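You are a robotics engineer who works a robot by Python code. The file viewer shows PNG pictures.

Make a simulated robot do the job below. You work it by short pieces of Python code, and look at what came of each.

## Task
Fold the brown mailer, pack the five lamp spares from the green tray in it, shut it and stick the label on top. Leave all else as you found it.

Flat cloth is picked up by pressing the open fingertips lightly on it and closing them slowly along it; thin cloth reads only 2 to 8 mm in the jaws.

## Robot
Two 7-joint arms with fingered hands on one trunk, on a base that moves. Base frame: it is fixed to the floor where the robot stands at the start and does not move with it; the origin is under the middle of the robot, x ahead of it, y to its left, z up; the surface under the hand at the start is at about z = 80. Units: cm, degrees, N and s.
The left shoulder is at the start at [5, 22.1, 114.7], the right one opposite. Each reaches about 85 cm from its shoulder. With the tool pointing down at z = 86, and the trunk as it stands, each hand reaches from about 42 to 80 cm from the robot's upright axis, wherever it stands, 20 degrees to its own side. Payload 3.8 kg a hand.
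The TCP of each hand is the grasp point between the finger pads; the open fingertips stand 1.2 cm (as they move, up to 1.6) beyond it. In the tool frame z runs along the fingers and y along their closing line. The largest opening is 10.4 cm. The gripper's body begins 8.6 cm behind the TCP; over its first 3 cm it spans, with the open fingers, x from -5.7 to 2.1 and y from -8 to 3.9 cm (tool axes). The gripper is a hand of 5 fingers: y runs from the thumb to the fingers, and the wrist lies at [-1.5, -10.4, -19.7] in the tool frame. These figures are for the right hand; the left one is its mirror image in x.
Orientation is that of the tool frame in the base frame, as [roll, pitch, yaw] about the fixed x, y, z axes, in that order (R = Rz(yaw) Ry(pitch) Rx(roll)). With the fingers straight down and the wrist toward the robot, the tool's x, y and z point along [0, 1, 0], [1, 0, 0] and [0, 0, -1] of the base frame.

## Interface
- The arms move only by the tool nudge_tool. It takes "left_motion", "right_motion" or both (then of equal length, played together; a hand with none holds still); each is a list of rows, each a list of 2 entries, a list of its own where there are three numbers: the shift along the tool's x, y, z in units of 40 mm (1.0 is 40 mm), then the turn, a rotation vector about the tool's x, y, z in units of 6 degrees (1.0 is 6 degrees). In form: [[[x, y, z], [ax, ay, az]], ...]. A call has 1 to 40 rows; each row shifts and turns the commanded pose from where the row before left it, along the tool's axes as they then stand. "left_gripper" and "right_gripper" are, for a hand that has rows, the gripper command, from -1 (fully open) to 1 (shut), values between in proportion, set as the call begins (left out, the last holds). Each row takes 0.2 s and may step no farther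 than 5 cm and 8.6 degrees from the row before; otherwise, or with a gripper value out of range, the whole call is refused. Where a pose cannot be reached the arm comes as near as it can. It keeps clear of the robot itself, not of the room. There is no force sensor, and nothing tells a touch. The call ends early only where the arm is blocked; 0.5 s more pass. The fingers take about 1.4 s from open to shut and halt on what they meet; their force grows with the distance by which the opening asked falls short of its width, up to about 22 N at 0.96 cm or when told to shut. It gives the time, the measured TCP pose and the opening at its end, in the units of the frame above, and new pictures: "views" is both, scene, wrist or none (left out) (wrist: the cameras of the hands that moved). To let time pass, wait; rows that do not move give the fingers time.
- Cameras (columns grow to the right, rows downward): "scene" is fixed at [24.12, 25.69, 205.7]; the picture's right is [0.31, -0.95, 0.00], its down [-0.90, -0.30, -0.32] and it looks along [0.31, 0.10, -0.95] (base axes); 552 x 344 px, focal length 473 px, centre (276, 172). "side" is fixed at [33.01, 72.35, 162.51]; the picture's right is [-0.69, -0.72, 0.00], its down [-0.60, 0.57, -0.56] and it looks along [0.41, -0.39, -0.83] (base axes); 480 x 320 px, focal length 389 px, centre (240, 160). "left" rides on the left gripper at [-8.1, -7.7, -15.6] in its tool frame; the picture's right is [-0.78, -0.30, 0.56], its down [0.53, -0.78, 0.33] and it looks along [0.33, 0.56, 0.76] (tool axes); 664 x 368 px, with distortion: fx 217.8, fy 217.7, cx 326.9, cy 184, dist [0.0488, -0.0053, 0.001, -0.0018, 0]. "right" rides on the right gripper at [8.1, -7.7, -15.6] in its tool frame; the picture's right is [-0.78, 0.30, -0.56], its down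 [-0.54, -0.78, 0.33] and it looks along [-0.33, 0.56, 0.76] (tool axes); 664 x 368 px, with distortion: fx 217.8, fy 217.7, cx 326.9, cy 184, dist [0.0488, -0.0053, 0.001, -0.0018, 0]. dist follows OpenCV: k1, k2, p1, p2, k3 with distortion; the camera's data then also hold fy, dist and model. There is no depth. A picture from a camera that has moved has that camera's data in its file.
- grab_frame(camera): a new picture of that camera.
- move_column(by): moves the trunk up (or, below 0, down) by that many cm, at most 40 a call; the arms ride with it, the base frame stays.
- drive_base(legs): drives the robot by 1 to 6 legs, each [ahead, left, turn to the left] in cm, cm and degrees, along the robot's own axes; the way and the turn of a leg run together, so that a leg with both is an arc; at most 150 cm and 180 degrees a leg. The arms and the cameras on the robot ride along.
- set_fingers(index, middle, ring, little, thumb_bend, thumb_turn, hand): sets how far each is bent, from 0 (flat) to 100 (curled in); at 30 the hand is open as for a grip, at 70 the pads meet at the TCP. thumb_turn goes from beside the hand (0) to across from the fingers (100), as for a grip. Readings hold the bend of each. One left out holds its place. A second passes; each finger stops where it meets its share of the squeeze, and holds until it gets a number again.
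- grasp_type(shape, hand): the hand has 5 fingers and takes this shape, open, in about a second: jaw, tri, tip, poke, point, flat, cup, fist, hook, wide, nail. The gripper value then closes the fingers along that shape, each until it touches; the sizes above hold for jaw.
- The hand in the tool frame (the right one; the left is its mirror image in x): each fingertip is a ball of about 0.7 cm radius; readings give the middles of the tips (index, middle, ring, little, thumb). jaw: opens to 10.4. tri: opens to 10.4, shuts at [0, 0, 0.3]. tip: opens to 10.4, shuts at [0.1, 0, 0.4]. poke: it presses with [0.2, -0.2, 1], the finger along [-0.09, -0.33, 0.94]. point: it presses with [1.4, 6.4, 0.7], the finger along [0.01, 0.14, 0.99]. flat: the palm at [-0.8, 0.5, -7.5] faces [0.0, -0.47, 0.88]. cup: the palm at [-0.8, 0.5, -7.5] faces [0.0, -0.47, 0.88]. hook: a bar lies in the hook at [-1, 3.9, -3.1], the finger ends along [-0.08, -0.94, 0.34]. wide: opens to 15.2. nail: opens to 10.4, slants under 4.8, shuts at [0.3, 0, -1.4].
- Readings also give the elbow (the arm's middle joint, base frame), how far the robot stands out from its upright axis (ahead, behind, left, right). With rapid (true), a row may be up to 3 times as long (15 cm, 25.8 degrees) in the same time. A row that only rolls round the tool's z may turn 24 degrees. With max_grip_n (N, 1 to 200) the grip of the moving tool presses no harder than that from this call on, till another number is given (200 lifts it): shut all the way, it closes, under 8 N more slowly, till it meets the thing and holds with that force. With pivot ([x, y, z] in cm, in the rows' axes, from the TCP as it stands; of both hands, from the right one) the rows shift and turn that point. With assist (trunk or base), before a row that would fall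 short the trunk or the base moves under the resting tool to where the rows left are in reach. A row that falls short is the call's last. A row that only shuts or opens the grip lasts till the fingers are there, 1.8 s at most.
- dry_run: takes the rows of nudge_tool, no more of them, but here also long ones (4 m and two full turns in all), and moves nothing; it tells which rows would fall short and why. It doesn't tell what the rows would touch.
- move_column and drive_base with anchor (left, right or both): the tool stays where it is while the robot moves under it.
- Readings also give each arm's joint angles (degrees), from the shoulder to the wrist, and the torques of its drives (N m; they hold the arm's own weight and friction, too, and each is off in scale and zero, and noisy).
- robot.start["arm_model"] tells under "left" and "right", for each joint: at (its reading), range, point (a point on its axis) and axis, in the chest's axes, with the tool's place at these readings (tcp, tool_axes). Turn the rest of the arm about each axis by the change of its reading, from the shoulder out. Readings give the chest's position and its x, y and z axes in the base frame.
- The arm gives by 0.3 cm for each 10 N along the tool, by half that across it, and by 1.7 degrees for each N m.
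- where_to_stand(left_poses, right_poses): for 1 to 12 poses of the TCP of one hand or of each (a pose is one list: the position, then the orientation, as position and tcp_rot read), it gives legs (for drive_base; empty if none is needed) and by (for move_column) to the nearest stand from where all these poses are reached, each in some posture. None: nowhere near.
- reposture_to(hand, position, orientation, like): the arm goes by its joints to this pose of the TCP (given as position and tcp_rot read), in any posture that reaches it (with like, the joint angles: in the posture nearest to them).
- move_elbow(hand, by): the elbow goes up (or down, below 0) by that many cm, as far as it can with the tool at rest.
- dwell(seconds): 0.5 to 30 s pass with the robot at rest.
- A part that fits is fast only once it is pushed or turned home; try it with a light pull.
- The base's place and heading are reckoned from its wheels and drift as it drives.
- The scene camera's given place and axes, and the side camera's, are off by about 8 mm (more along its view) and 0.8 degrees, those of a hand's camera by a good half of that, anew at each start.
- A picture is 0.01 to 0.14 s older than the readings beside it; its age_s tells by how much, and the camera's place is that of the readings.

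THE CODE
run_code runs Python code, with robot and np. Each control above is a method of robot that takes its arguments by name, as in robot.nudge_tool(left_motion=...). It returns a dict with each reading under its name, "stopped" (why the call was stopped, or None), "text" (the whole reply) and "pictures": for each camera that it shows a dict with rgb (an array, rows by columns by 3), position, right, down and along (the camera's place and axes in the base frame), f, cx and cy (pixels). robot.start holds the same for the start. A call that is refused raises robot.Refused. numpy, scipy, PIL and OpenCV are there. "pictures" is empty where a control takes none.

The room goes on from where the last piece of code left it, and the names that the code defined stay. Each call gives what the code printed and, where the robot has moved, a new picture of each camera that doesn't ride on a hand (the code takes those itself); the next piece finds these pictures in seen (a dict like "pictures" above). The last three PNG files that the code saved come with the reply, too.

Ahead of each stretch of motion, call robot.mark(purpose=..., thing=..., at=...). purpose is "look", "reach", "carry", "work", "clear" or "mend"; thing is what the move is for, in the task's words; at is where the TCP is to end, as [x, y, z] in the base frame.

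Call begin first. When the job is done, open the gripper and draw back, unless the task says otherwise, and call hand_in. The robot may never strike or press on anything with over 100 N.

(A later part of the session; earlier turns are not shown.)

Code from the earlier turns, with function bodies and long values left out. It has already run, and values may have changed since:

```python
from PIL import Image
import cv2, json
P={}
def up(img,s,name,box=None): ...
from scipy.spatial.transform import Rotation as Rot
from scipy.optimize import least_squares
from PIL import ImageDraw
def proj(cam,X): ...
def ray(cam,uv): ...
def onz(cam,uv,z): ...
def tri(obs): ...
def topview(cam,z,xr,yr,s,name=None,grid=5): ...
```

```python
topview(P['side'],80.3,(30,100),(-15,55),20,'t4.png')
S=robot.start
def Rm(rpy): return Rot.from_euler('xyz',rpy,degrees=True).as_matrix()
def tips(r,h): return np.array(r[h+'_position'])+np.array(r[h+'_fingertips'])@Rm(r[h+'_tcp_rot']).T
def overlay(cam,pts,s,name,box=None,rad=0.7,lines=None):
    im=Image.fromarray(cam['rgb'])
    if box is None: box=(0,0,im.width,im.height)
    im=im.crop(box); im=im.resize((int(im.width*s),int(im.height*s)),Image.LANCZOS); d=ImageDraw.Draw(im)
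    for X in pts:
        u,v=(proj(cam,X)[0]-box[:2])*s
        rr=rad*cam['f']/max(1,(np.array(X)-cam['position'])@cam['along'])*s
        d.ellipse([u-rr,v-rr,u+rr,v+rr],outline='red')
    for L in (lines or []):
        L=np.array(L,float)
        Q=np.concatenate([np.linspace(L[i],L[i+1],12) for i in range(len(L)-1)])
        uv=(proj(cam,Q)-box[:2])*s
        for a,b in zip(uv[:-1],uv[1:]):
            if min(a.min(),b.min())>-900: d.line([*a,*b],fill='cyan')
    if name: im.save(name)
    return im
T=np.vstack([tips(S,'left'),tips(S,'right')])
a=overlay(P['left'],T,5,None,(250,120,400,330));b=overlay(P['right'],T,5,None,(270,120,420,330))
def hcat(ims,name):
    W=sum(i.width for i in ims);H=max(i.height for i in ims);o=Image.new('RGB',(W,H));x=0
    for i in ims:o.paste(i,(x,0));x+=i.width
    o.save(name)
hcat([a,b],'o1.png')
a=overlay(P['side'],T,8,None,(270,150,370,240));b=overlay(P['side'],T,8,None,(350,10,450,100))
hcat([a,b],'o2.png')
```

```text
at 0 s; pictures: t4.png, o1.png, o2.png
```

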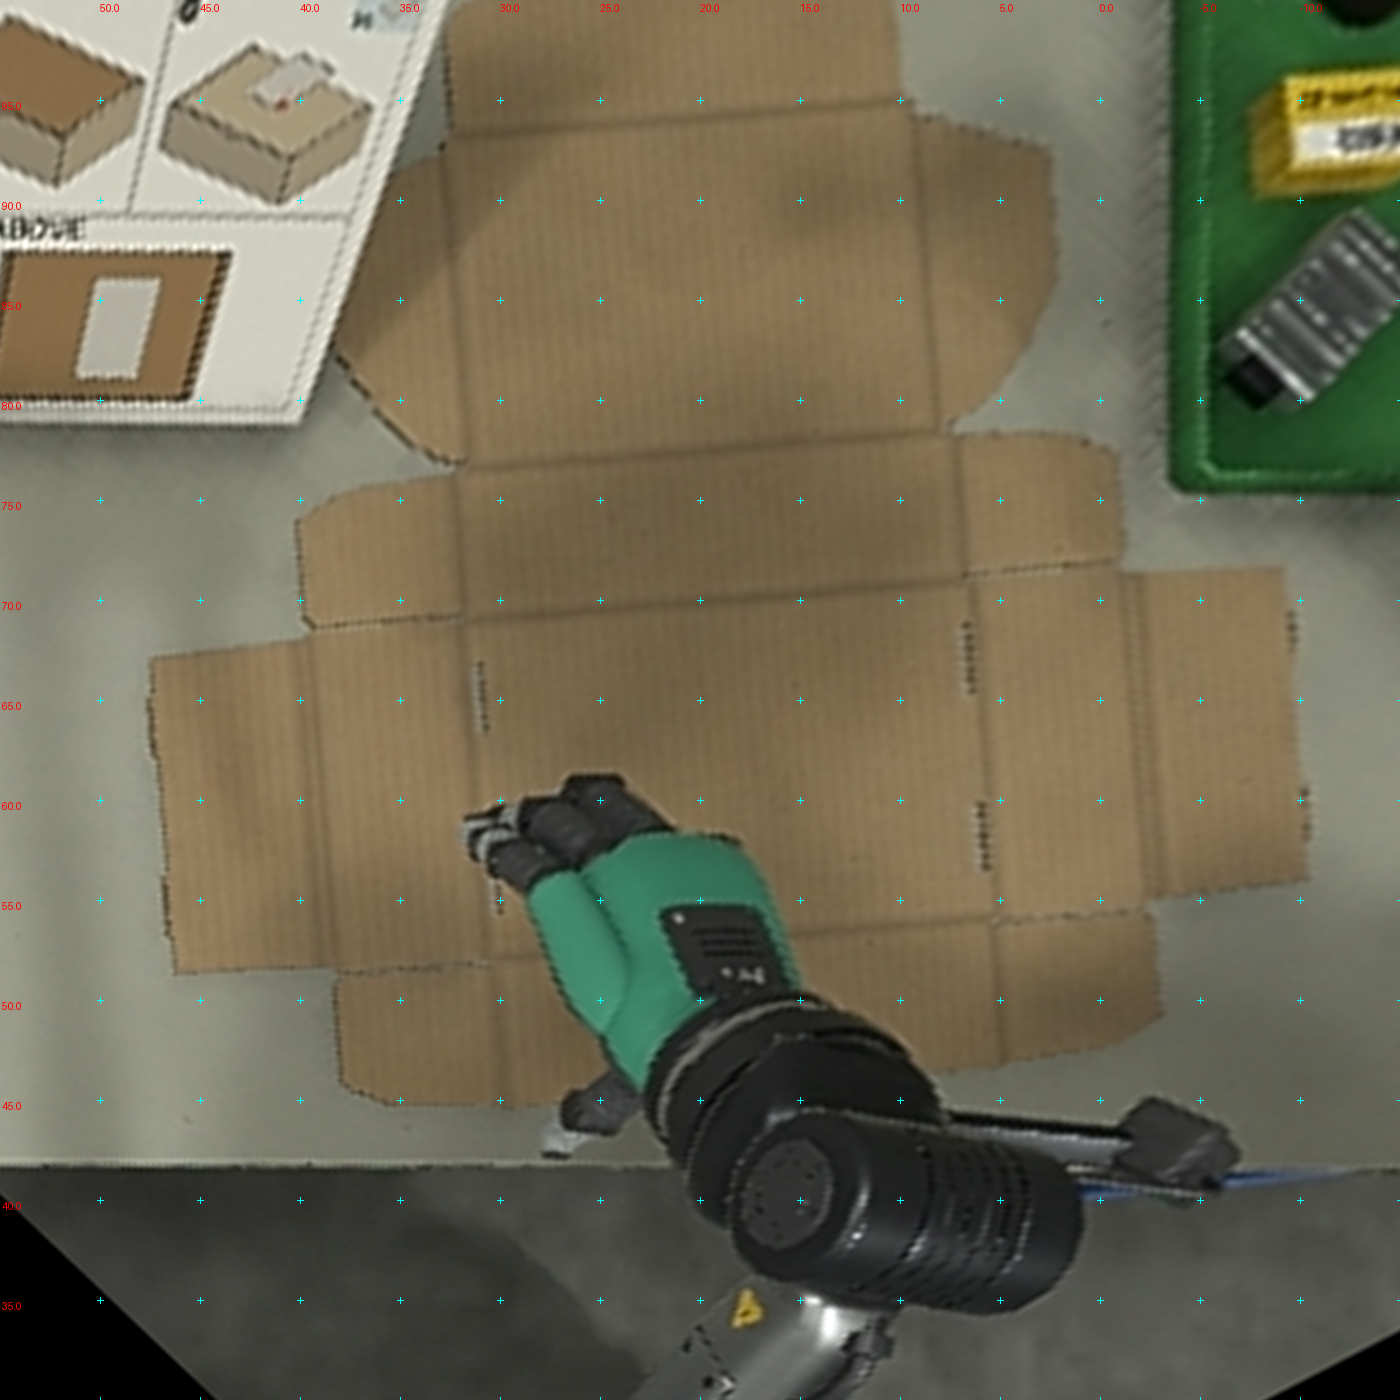

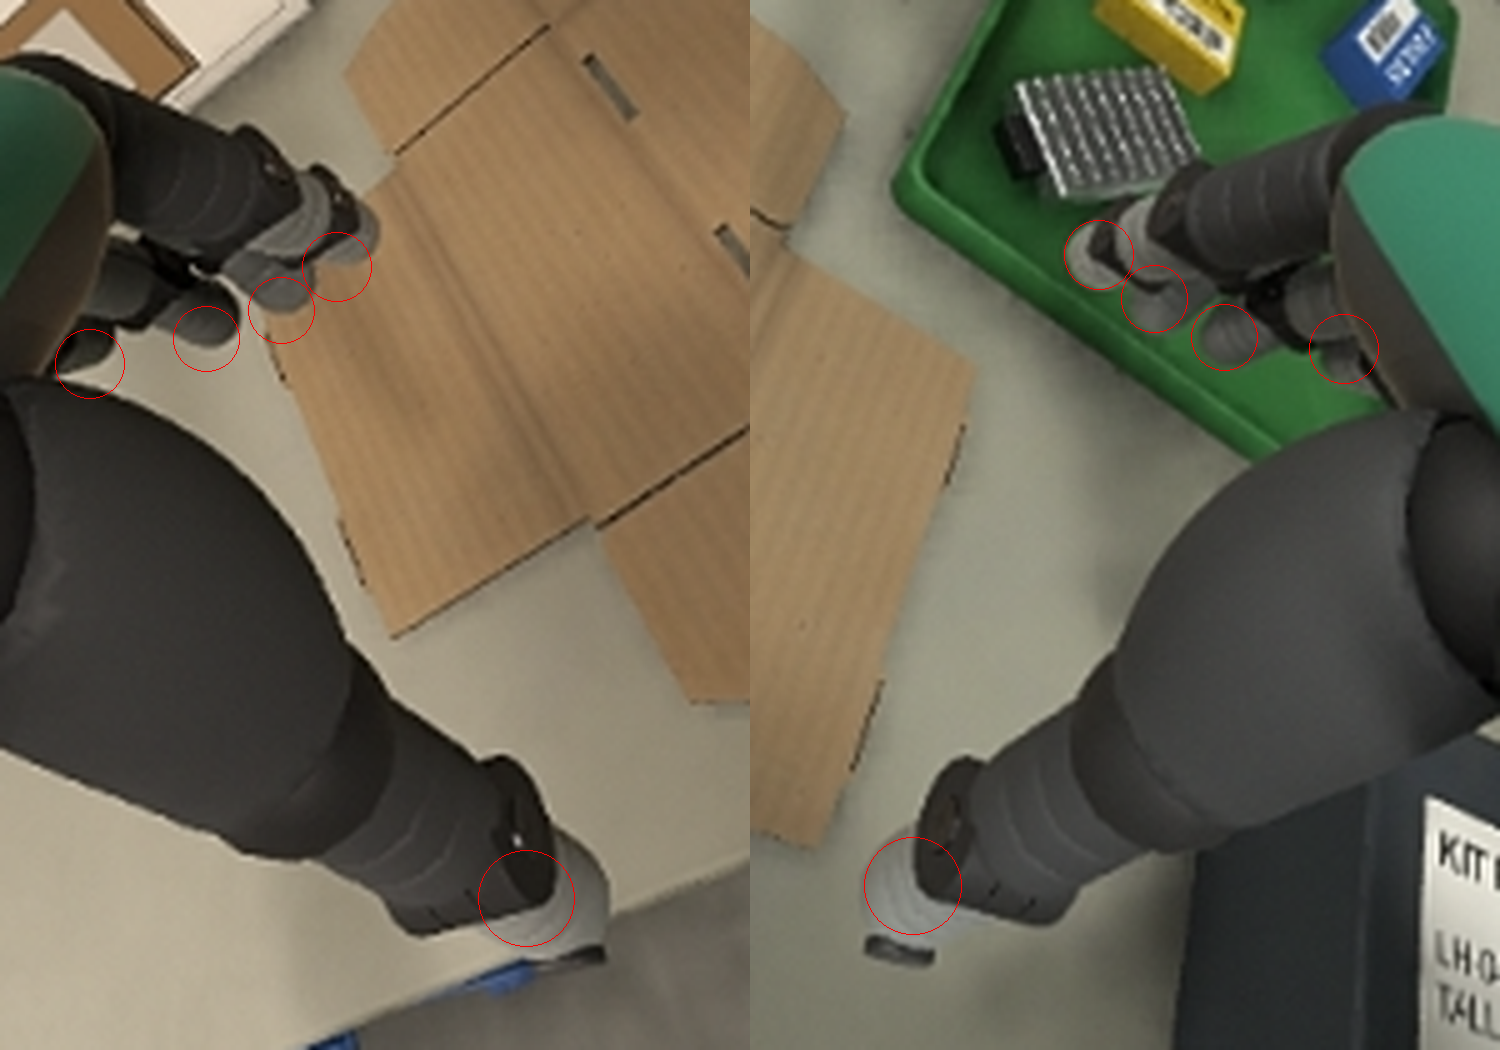

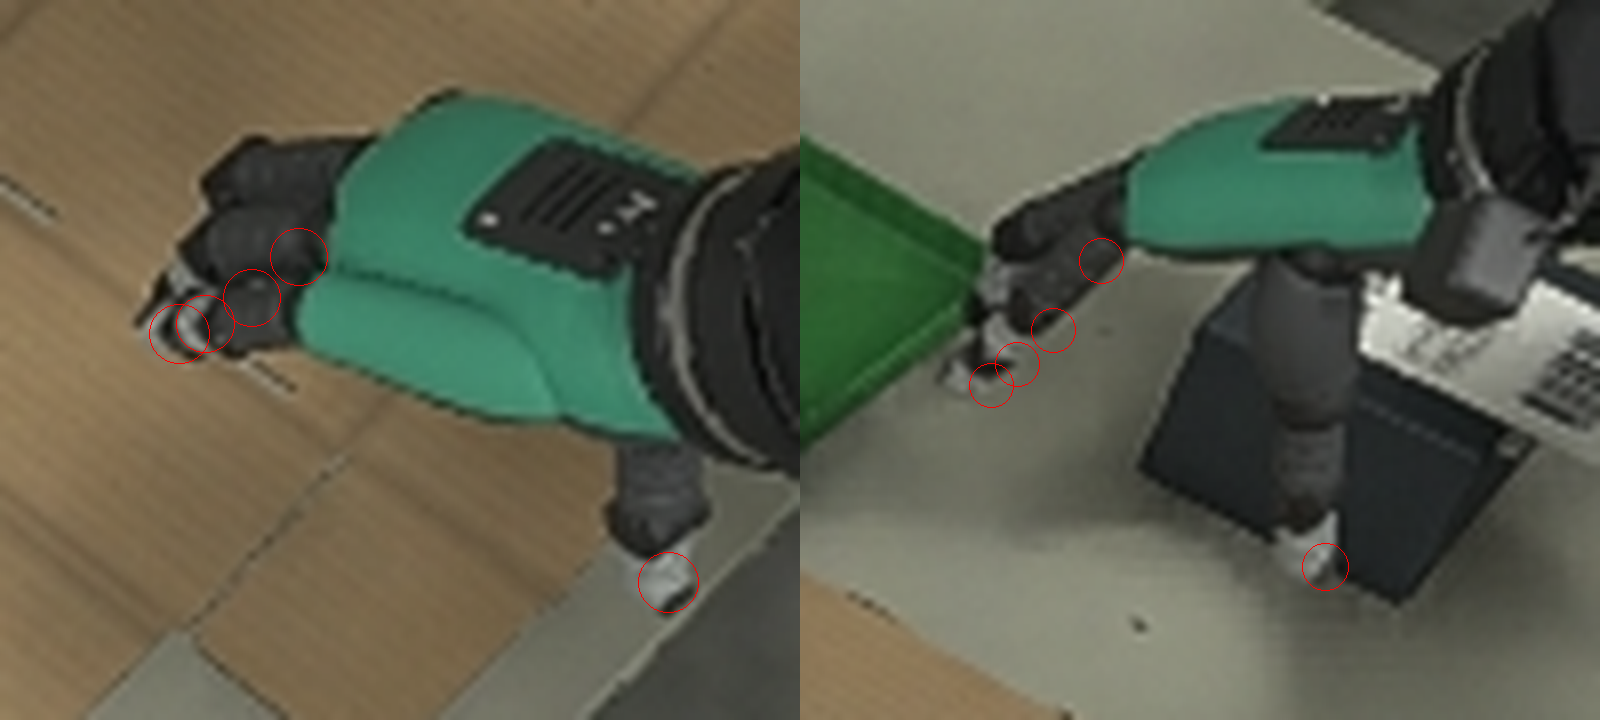

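```python
obs={
'A':dict(scene=(1014,681),left=(1005,655),right=(971,671),side=(968,657)),
'B':dict(scene=(1026,857),left=(1019,839),right=(984,850),side=(983,836)),
'C':dict(scene=(529,716),left=(502,696),side=(481,697)),
'D':dict(scene=(541,892),left=(516,880)),
'E':dict(scene=(1017,596),left=(1007,568),right=(973,587),side=(964,577)),
'F':dict(scene=(1043,939),left=(1037,922),right=(998,933),side=(992,922)),
'G':dict(scene=(513,633),left=(487,612),side=(463,616)),
'H':dict(scene=(538,978),left=(514,967),side=(490,963)),
'I':dict(scene=(1351,902),right=(1311,897),side=(1309,880)),
'J':dict(scene=(204,675),side=(151,659)),
'K':dict(left=(191,976),side=(175,974)),
'L':dict(scene=(1102,175),right=(1061,158),side=(1051,149)),
'M':dict(scene=(375,229),left=(338,192)),
'N':dict(right=(1294,582),side=(1284,567)),
'O':dict(scene=(800,1083),left=(785,1074)),
'R':dict(scene=(1160,345),right=(1120,337),side=(1106,323)),
}
px={k:{c:proj(P[c],[100-v/20,55-u/20,80.3])[0] for c,(u,v) in o.items()} for k,o in obs.items()}
TL=tips(S,'left');TR=tips(S,'right')
fo=[('left',TL[0],(250+347/5,120+232/5),1),('left',TL[1],(250+283/5,120+280/5),1),('left',TL[2],(250+208/5,120+314/5),1),('left',TL[4],(250+560/5,120+886/5),1.5),
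('right',TR[0],(270+348/5,120+256/5),1),('right',TR[1],(270+405/5,120+298/5),1),('right',TR[2],(270+476/5,120+337/5),1),('right',TR[4],(270+162/5,120+888/5),1.5),
('side',TL[4],(270+668/8,150+580/8),1),('side',TR[4],(350+512/8,10+560/8),1),('side',TR[0],(350+167/8,10+372/8),1),('side',TL[0],(270+162/8,150+320/8),1.5)]
cams=['scene','side','left','right']
def adj(cam,d):
    c=dict(cam);B=np.stack([cam['right'],cam['down'],cam['along']],1)
    c['position']=cam['position']+B@d[:3]
    B2=B@Rot.from_rotvec(np.radians(d[3:])).as_matrix()
    c['right'],c['down'],c['along']=B2.T
    return c
keys=list(px)
def res(p):
    D={c:p[6*i:6*i+6] for i,c in enumerate(cams)};z=p[24];XY=p[25:].reshape(-1,2)
    C={c:adj(P[c],D[c]) for c in cams};r=[]
    for k,xy in zip(keys,XY):
        for c,uv in px[k].items(): r+=list((proj(C[c],[*xy,z-(0.2 if k=='R' else 0)])[0]-uv)/0.5)
    for c,X,uv,s in fo: r+=list((proj(C[c],X)[0]-uv)/s)
    for c in cams:
        k=1 if c in('scene','side') else 0.6
        r+=list(D[c]/(k*np.array([.6,.6,1.0,.6,.6,.6])))
    r.append((z-80.2)/1.0)
    return np.array(r)
p0=np.r_[np.zeros(24),80.3,np.ravel([[100-list(o.values())[0][1]/20,55-list(o.values())[0][0]/20] for o in obs.values()])]
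sol=least_squares(res,p0);p=sol.x
print(np.round(p[:24].reshape(4,6),2),p[24],np.sqrt(np.mean(sol.fun**2)))
cov=np.linalg.inv(sol.jac.T@sol.jac);print('sd z',np.sqrt(cov[24,24]),np.sqrt(np.diag(cov))[25:29])
for k,xy in zip(keys,p[25:].reshape(-1,2)):print(k,np.round(xy,2))
DC={c:p[6*i:6*i+6] for i,c in enumerate(cams)}
C={c:adj(P[c],DC[c]) for c in cams}
z0=p[24]
ims=[np.array(topview(C[c],z0,(40,105),(-15,55),20,None,grid=0)).astype(float) for c in cams]
print(np.round(sol.fun,1))
topview(C['side'],z0,(35,105),(-15,55),20,'t4.png');topview(C['left'],z0,(35,105),(-15,55),20,'t2.png');topview(C['right'],z0,(35,105),(-15,55),20,'t3.png')
```

```text
[[-0.42 -0.17  0.44  0.25 -0.59 -0.06]
 [ 0.57 -0.04  1.22  0.06  0.36  0.19]
 [-0.19  0.62  0.86  0.13 -0.03  0.19]
 [ 0.07  0.04 -0.01  0.11 -0.25 -0.24]] 80.90825139364067 1.0121695839613731
sd z 0.1835407183104686 [0.13616207 0.09880741 0.10534042 0.10138104]
A [66.05  6.44]
B [57.28  5.78]
C [64.23 30.48]
D [55.4  29.87]
E [70.17  6.36]
F [53.21  5.01]
G [68.28 31.24]
H [51.22 29.99]
I [ 55.07 -10.29]
J [66.24 46.59]
K [50.83 45.46]
L [91.09  2.17]
M [88.42 38.27]
N [70.49 -9.34]
O [46.04 17.04]
R [82.67 -0.77]
[ 0.2 -0.5  0.  -0.2 -0.1  0.   0.2  0.7  0.3 -0.1 -0.  -0.9 -0.6 -0.1
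 -0.   0.8  0.  -0.1  0.3 -0.5 -0.3  1.  -0.4  0.4 -0.1 -0.3 -0.3  0.
  0.   0.4  0.1  0.   0.3 -1.1 -0.4 -0.3 -0.1  1.   0.5  0.3  0.5 -1.4
  0.2  0.5 -0.3 -0.2 -0.2  0.2 -0.1 -0.1  0.  -0.2  0.1  0.3  0.4 -0.
 -0.  -0.  -0.2  0.5  0.4  0.1 -0.2  0.3  0.2  0.2 -0.2 -0.1  0.2 -0.1
 -0.3  0.3 -0.2 -0.  -0.2 -0.1  0.2 -0.1 -0.2 -0.2  0.4 -0.4 -0.6 -0.3
  0.2 -0.1  0.1  0.4 -0.1 -0.4  0.2 -0.4 -0.4  0.9  0.8  0.5  0.2 -0.2
 -1.1  0.4  0.6 -0.1  0.2  0.3  0.1  0.2 -0.2 -0.4 -3.6  1.6 -1.7  0.1
 -0.7  0.8  8.5 -4.7 -0.7 -0.3  0.4  0.4 -1.  -0.1  1.  -0.1  1.2  0.1
  0.6  0.3 -0.5  1.7  1.4  0.4 -0.1  0.5  0.2  0.1 -0.   0.3 -0.7 -0.7
  0.7]
at 0 s; pictures: t4.png, t2.png, t3.png
```

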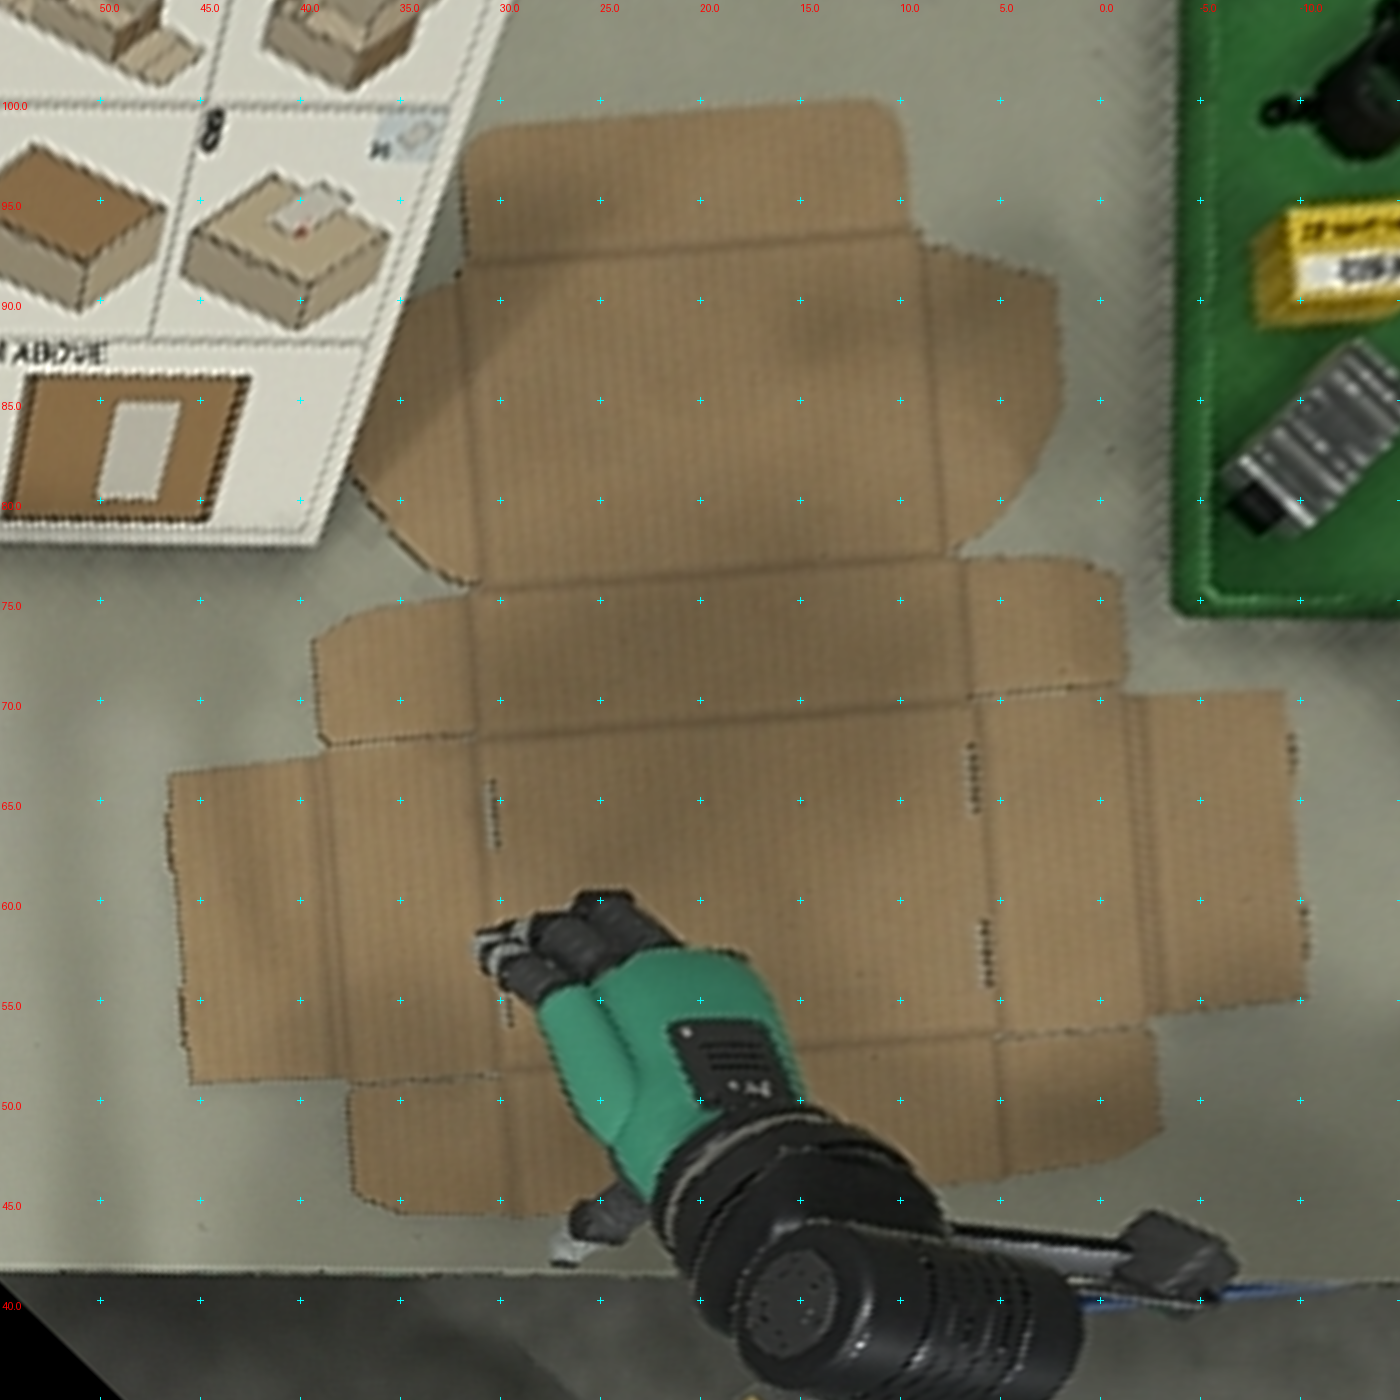

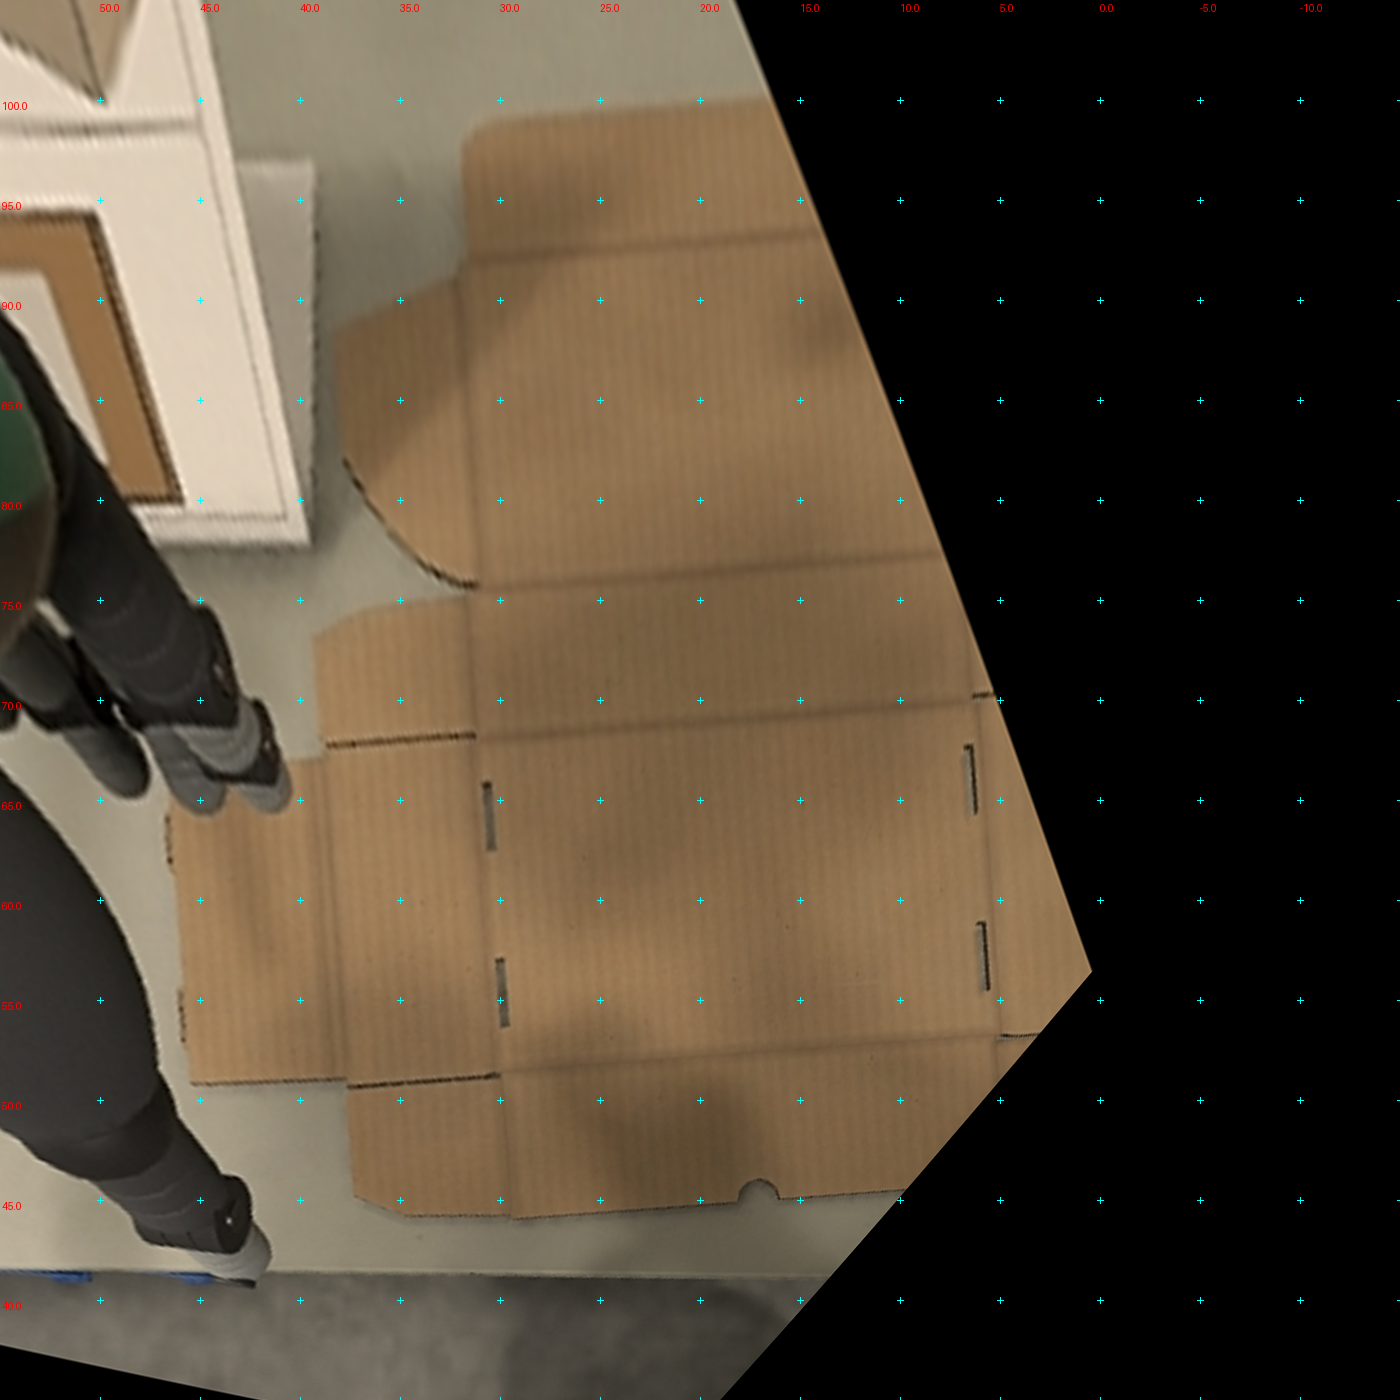

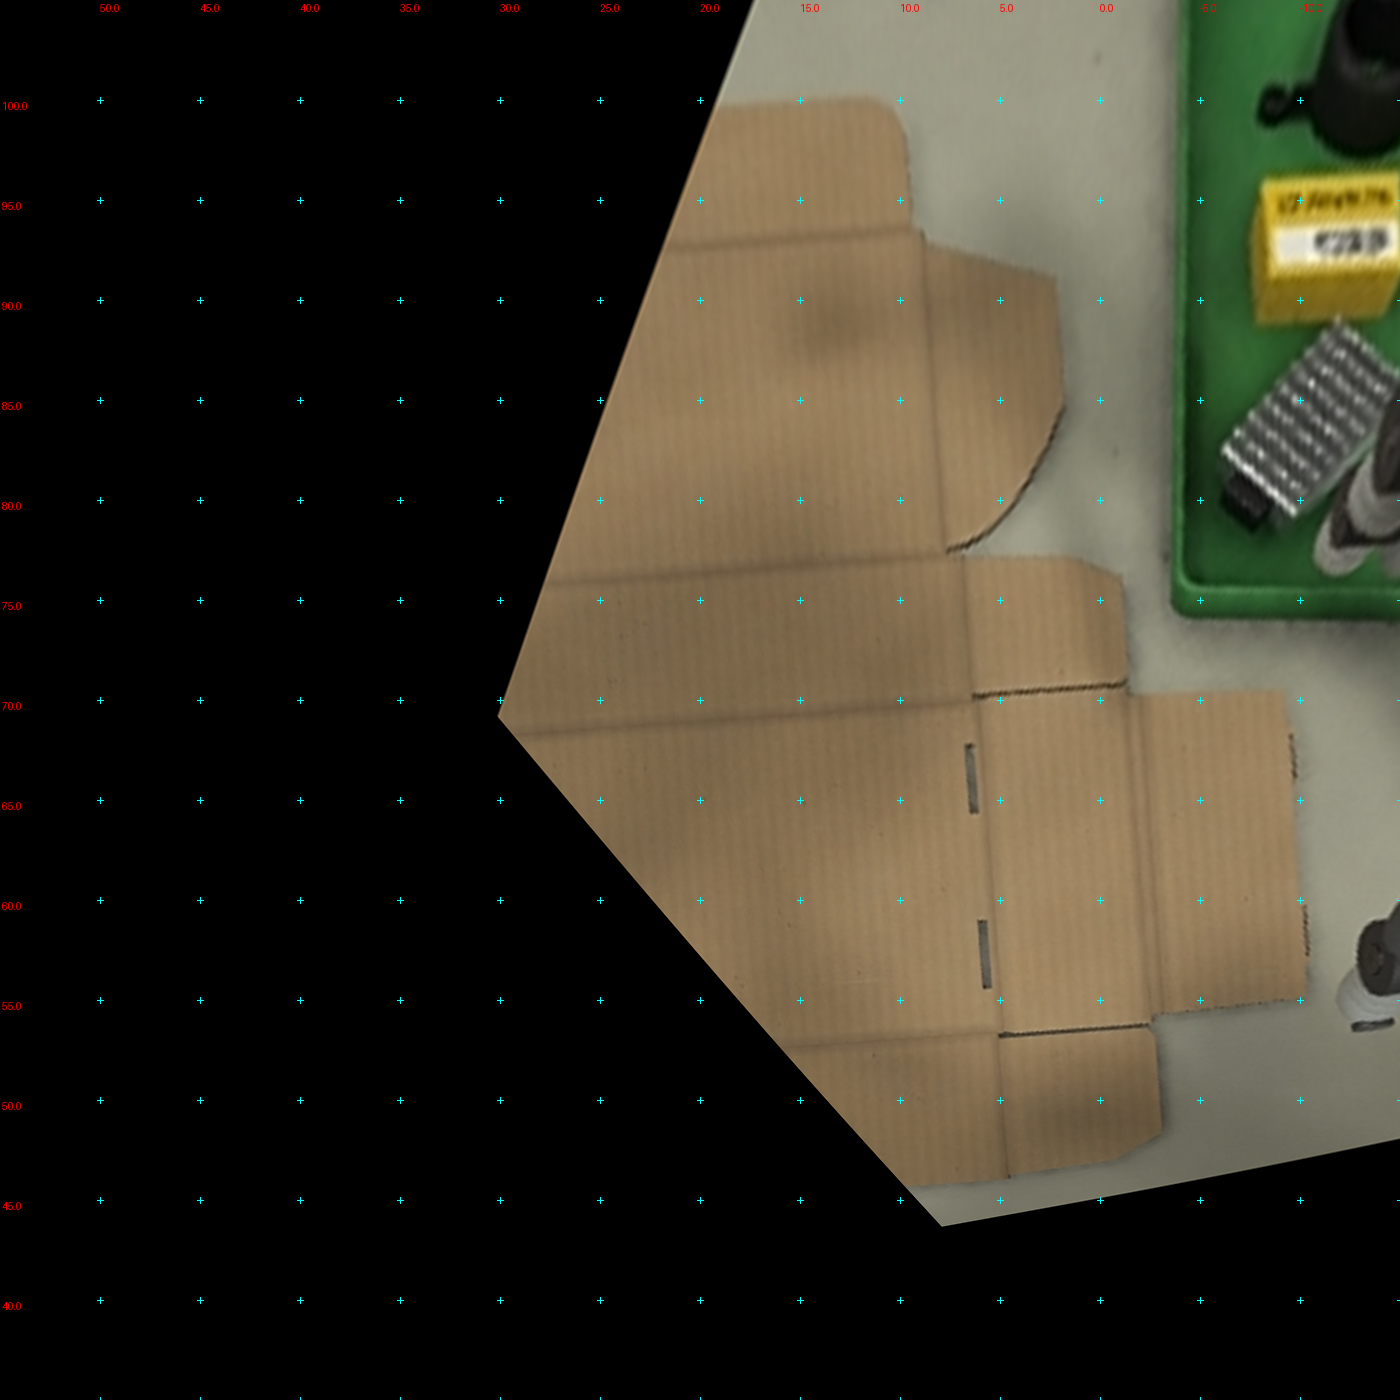

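```python
fo=fo[:-1]
sol=least_squares(res,p0);p=sol.x
print(np.round(p[:24].reshape(4,6),2),p[24],np.sqrt(np.mean(sol.fun**2)))
PT={k:xy for k,xy in zip(keys,p[25:].reshape(-1,2))}
print({k:np.round(v,2) for k,v in PT.items()})
DC={c:p[6*i:6*i+6] for i,c in enumerate(cams)}
C={c:adj(P[c],DC[c]) for c in cams}
z0=p[24]
print(S['text'])
up(P['left']['rgb'],8,'z1.png',(300,150,500,290))
up(P['right']['rgb'],8,'z2.png',(140,200,340,360))
topview(C['scene'],z0,(30,120),(-45,25),16,'t1.png')
```

```text
[[-0.44 -0.17 -0.45  0.36 -0.65  0.04]
 [-0.29  0.16  0.64  0.08  0.57  0.25]
 [-0.14  0.62  0.99  0.04 -0.22  0.37]
 [ 0.04  0.04  0.19  0.06 -0.1  -0.22]] 80.37130335810265 0.4744824489720608
{'A': array([66.36,  6.36]), 'B': array([57.49,  5.71]), 'C': array([64.6 , 30.67]), 'D': array([55.66, 30.05]), 'E': array([70.53,  6.27]), 'F': array([53.37,  4.94]), 'G': array([68.7 , 31.43]), 'H': array([51.42, 30.18]), 'I': array([ 55.22, -10.56]), 'J': array([66.66, 46.99]), 'K': array([51.07, 45.9 ]), 'L': array([91.71,  2.  ]), 'M': array([89.11, 38.53]), 'N': array([70.85, -9.63]), 'O': array([46.15, 17.06]), 'R': array([83.17, -0.97])}
time_s: 0.0
left_position: [46.81, 35.74, 96.33]
left_tcp_rot: [180.0, 0.1, 90.0]
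left_finger_gap: 10.39
left_shape: jaw
left_bend: [30.0, 30.0, 30.0, 30.0, 30.0, 97.0]
left_fingertips: [[-0.57, 5.83, 0.3], [1.07, 5.9, 0.46], [2.73, 6.04, -0.06], [4.32, 5.73, -1.91], [-0.05, -5.9, 0.21]]
left_joint angles: [19.9, 40.6, 15.0, 123.2, 43.4, -99.2, 11.2]
left_joint torques: [6.98, 11.09, 4.85, 5.57, -0.06, 0.61, -0.06]
left_elbow: [12.41, 41.81, 93.92]
right_position: [59.37, -5.57, 95.77]
right_tcp_rot: [-180.0, 0.0, 90.0]
right_finger_gap: 10.36
right_shape: jaw
right_bend: [30.0, 30.0, 30.0, 30.0, 30.0, 97.0]
right_fingertips: [[0.53, 5.8, 0.21], [-1.14, 5.91, 0.42], [-2.83, 5.87, 0.03], [-4.32, 5.78, -1.94], [-0.02, -5.93, 0.16]]
right_joint angles: [74.3, 25.6, -59.1, 94.8, 37.8, -89.6, 53.8]
right_joint torques: [18.35, 1.9, 6.76, 3.21, -0.38, 0.45, 0.26]
right_elbow: [30.44, -32.46, 104.79]
trunk travel left (down, up): [-22.5, 23.1]
robot x, y, heading: [0.0, 0.2, 0.1]
stands out: [67.0, 31.6, 48.9, 40.0]
chest position: [1.06, -0.07, 115.19]
chest axes: [[0.99, 0.0, -0.1411], [0.0, 1.0, -0.0001], [0.1411, 0.0001, 0.99]]
at 0 s; pictures: z1.png, z2.png, t1.png
```

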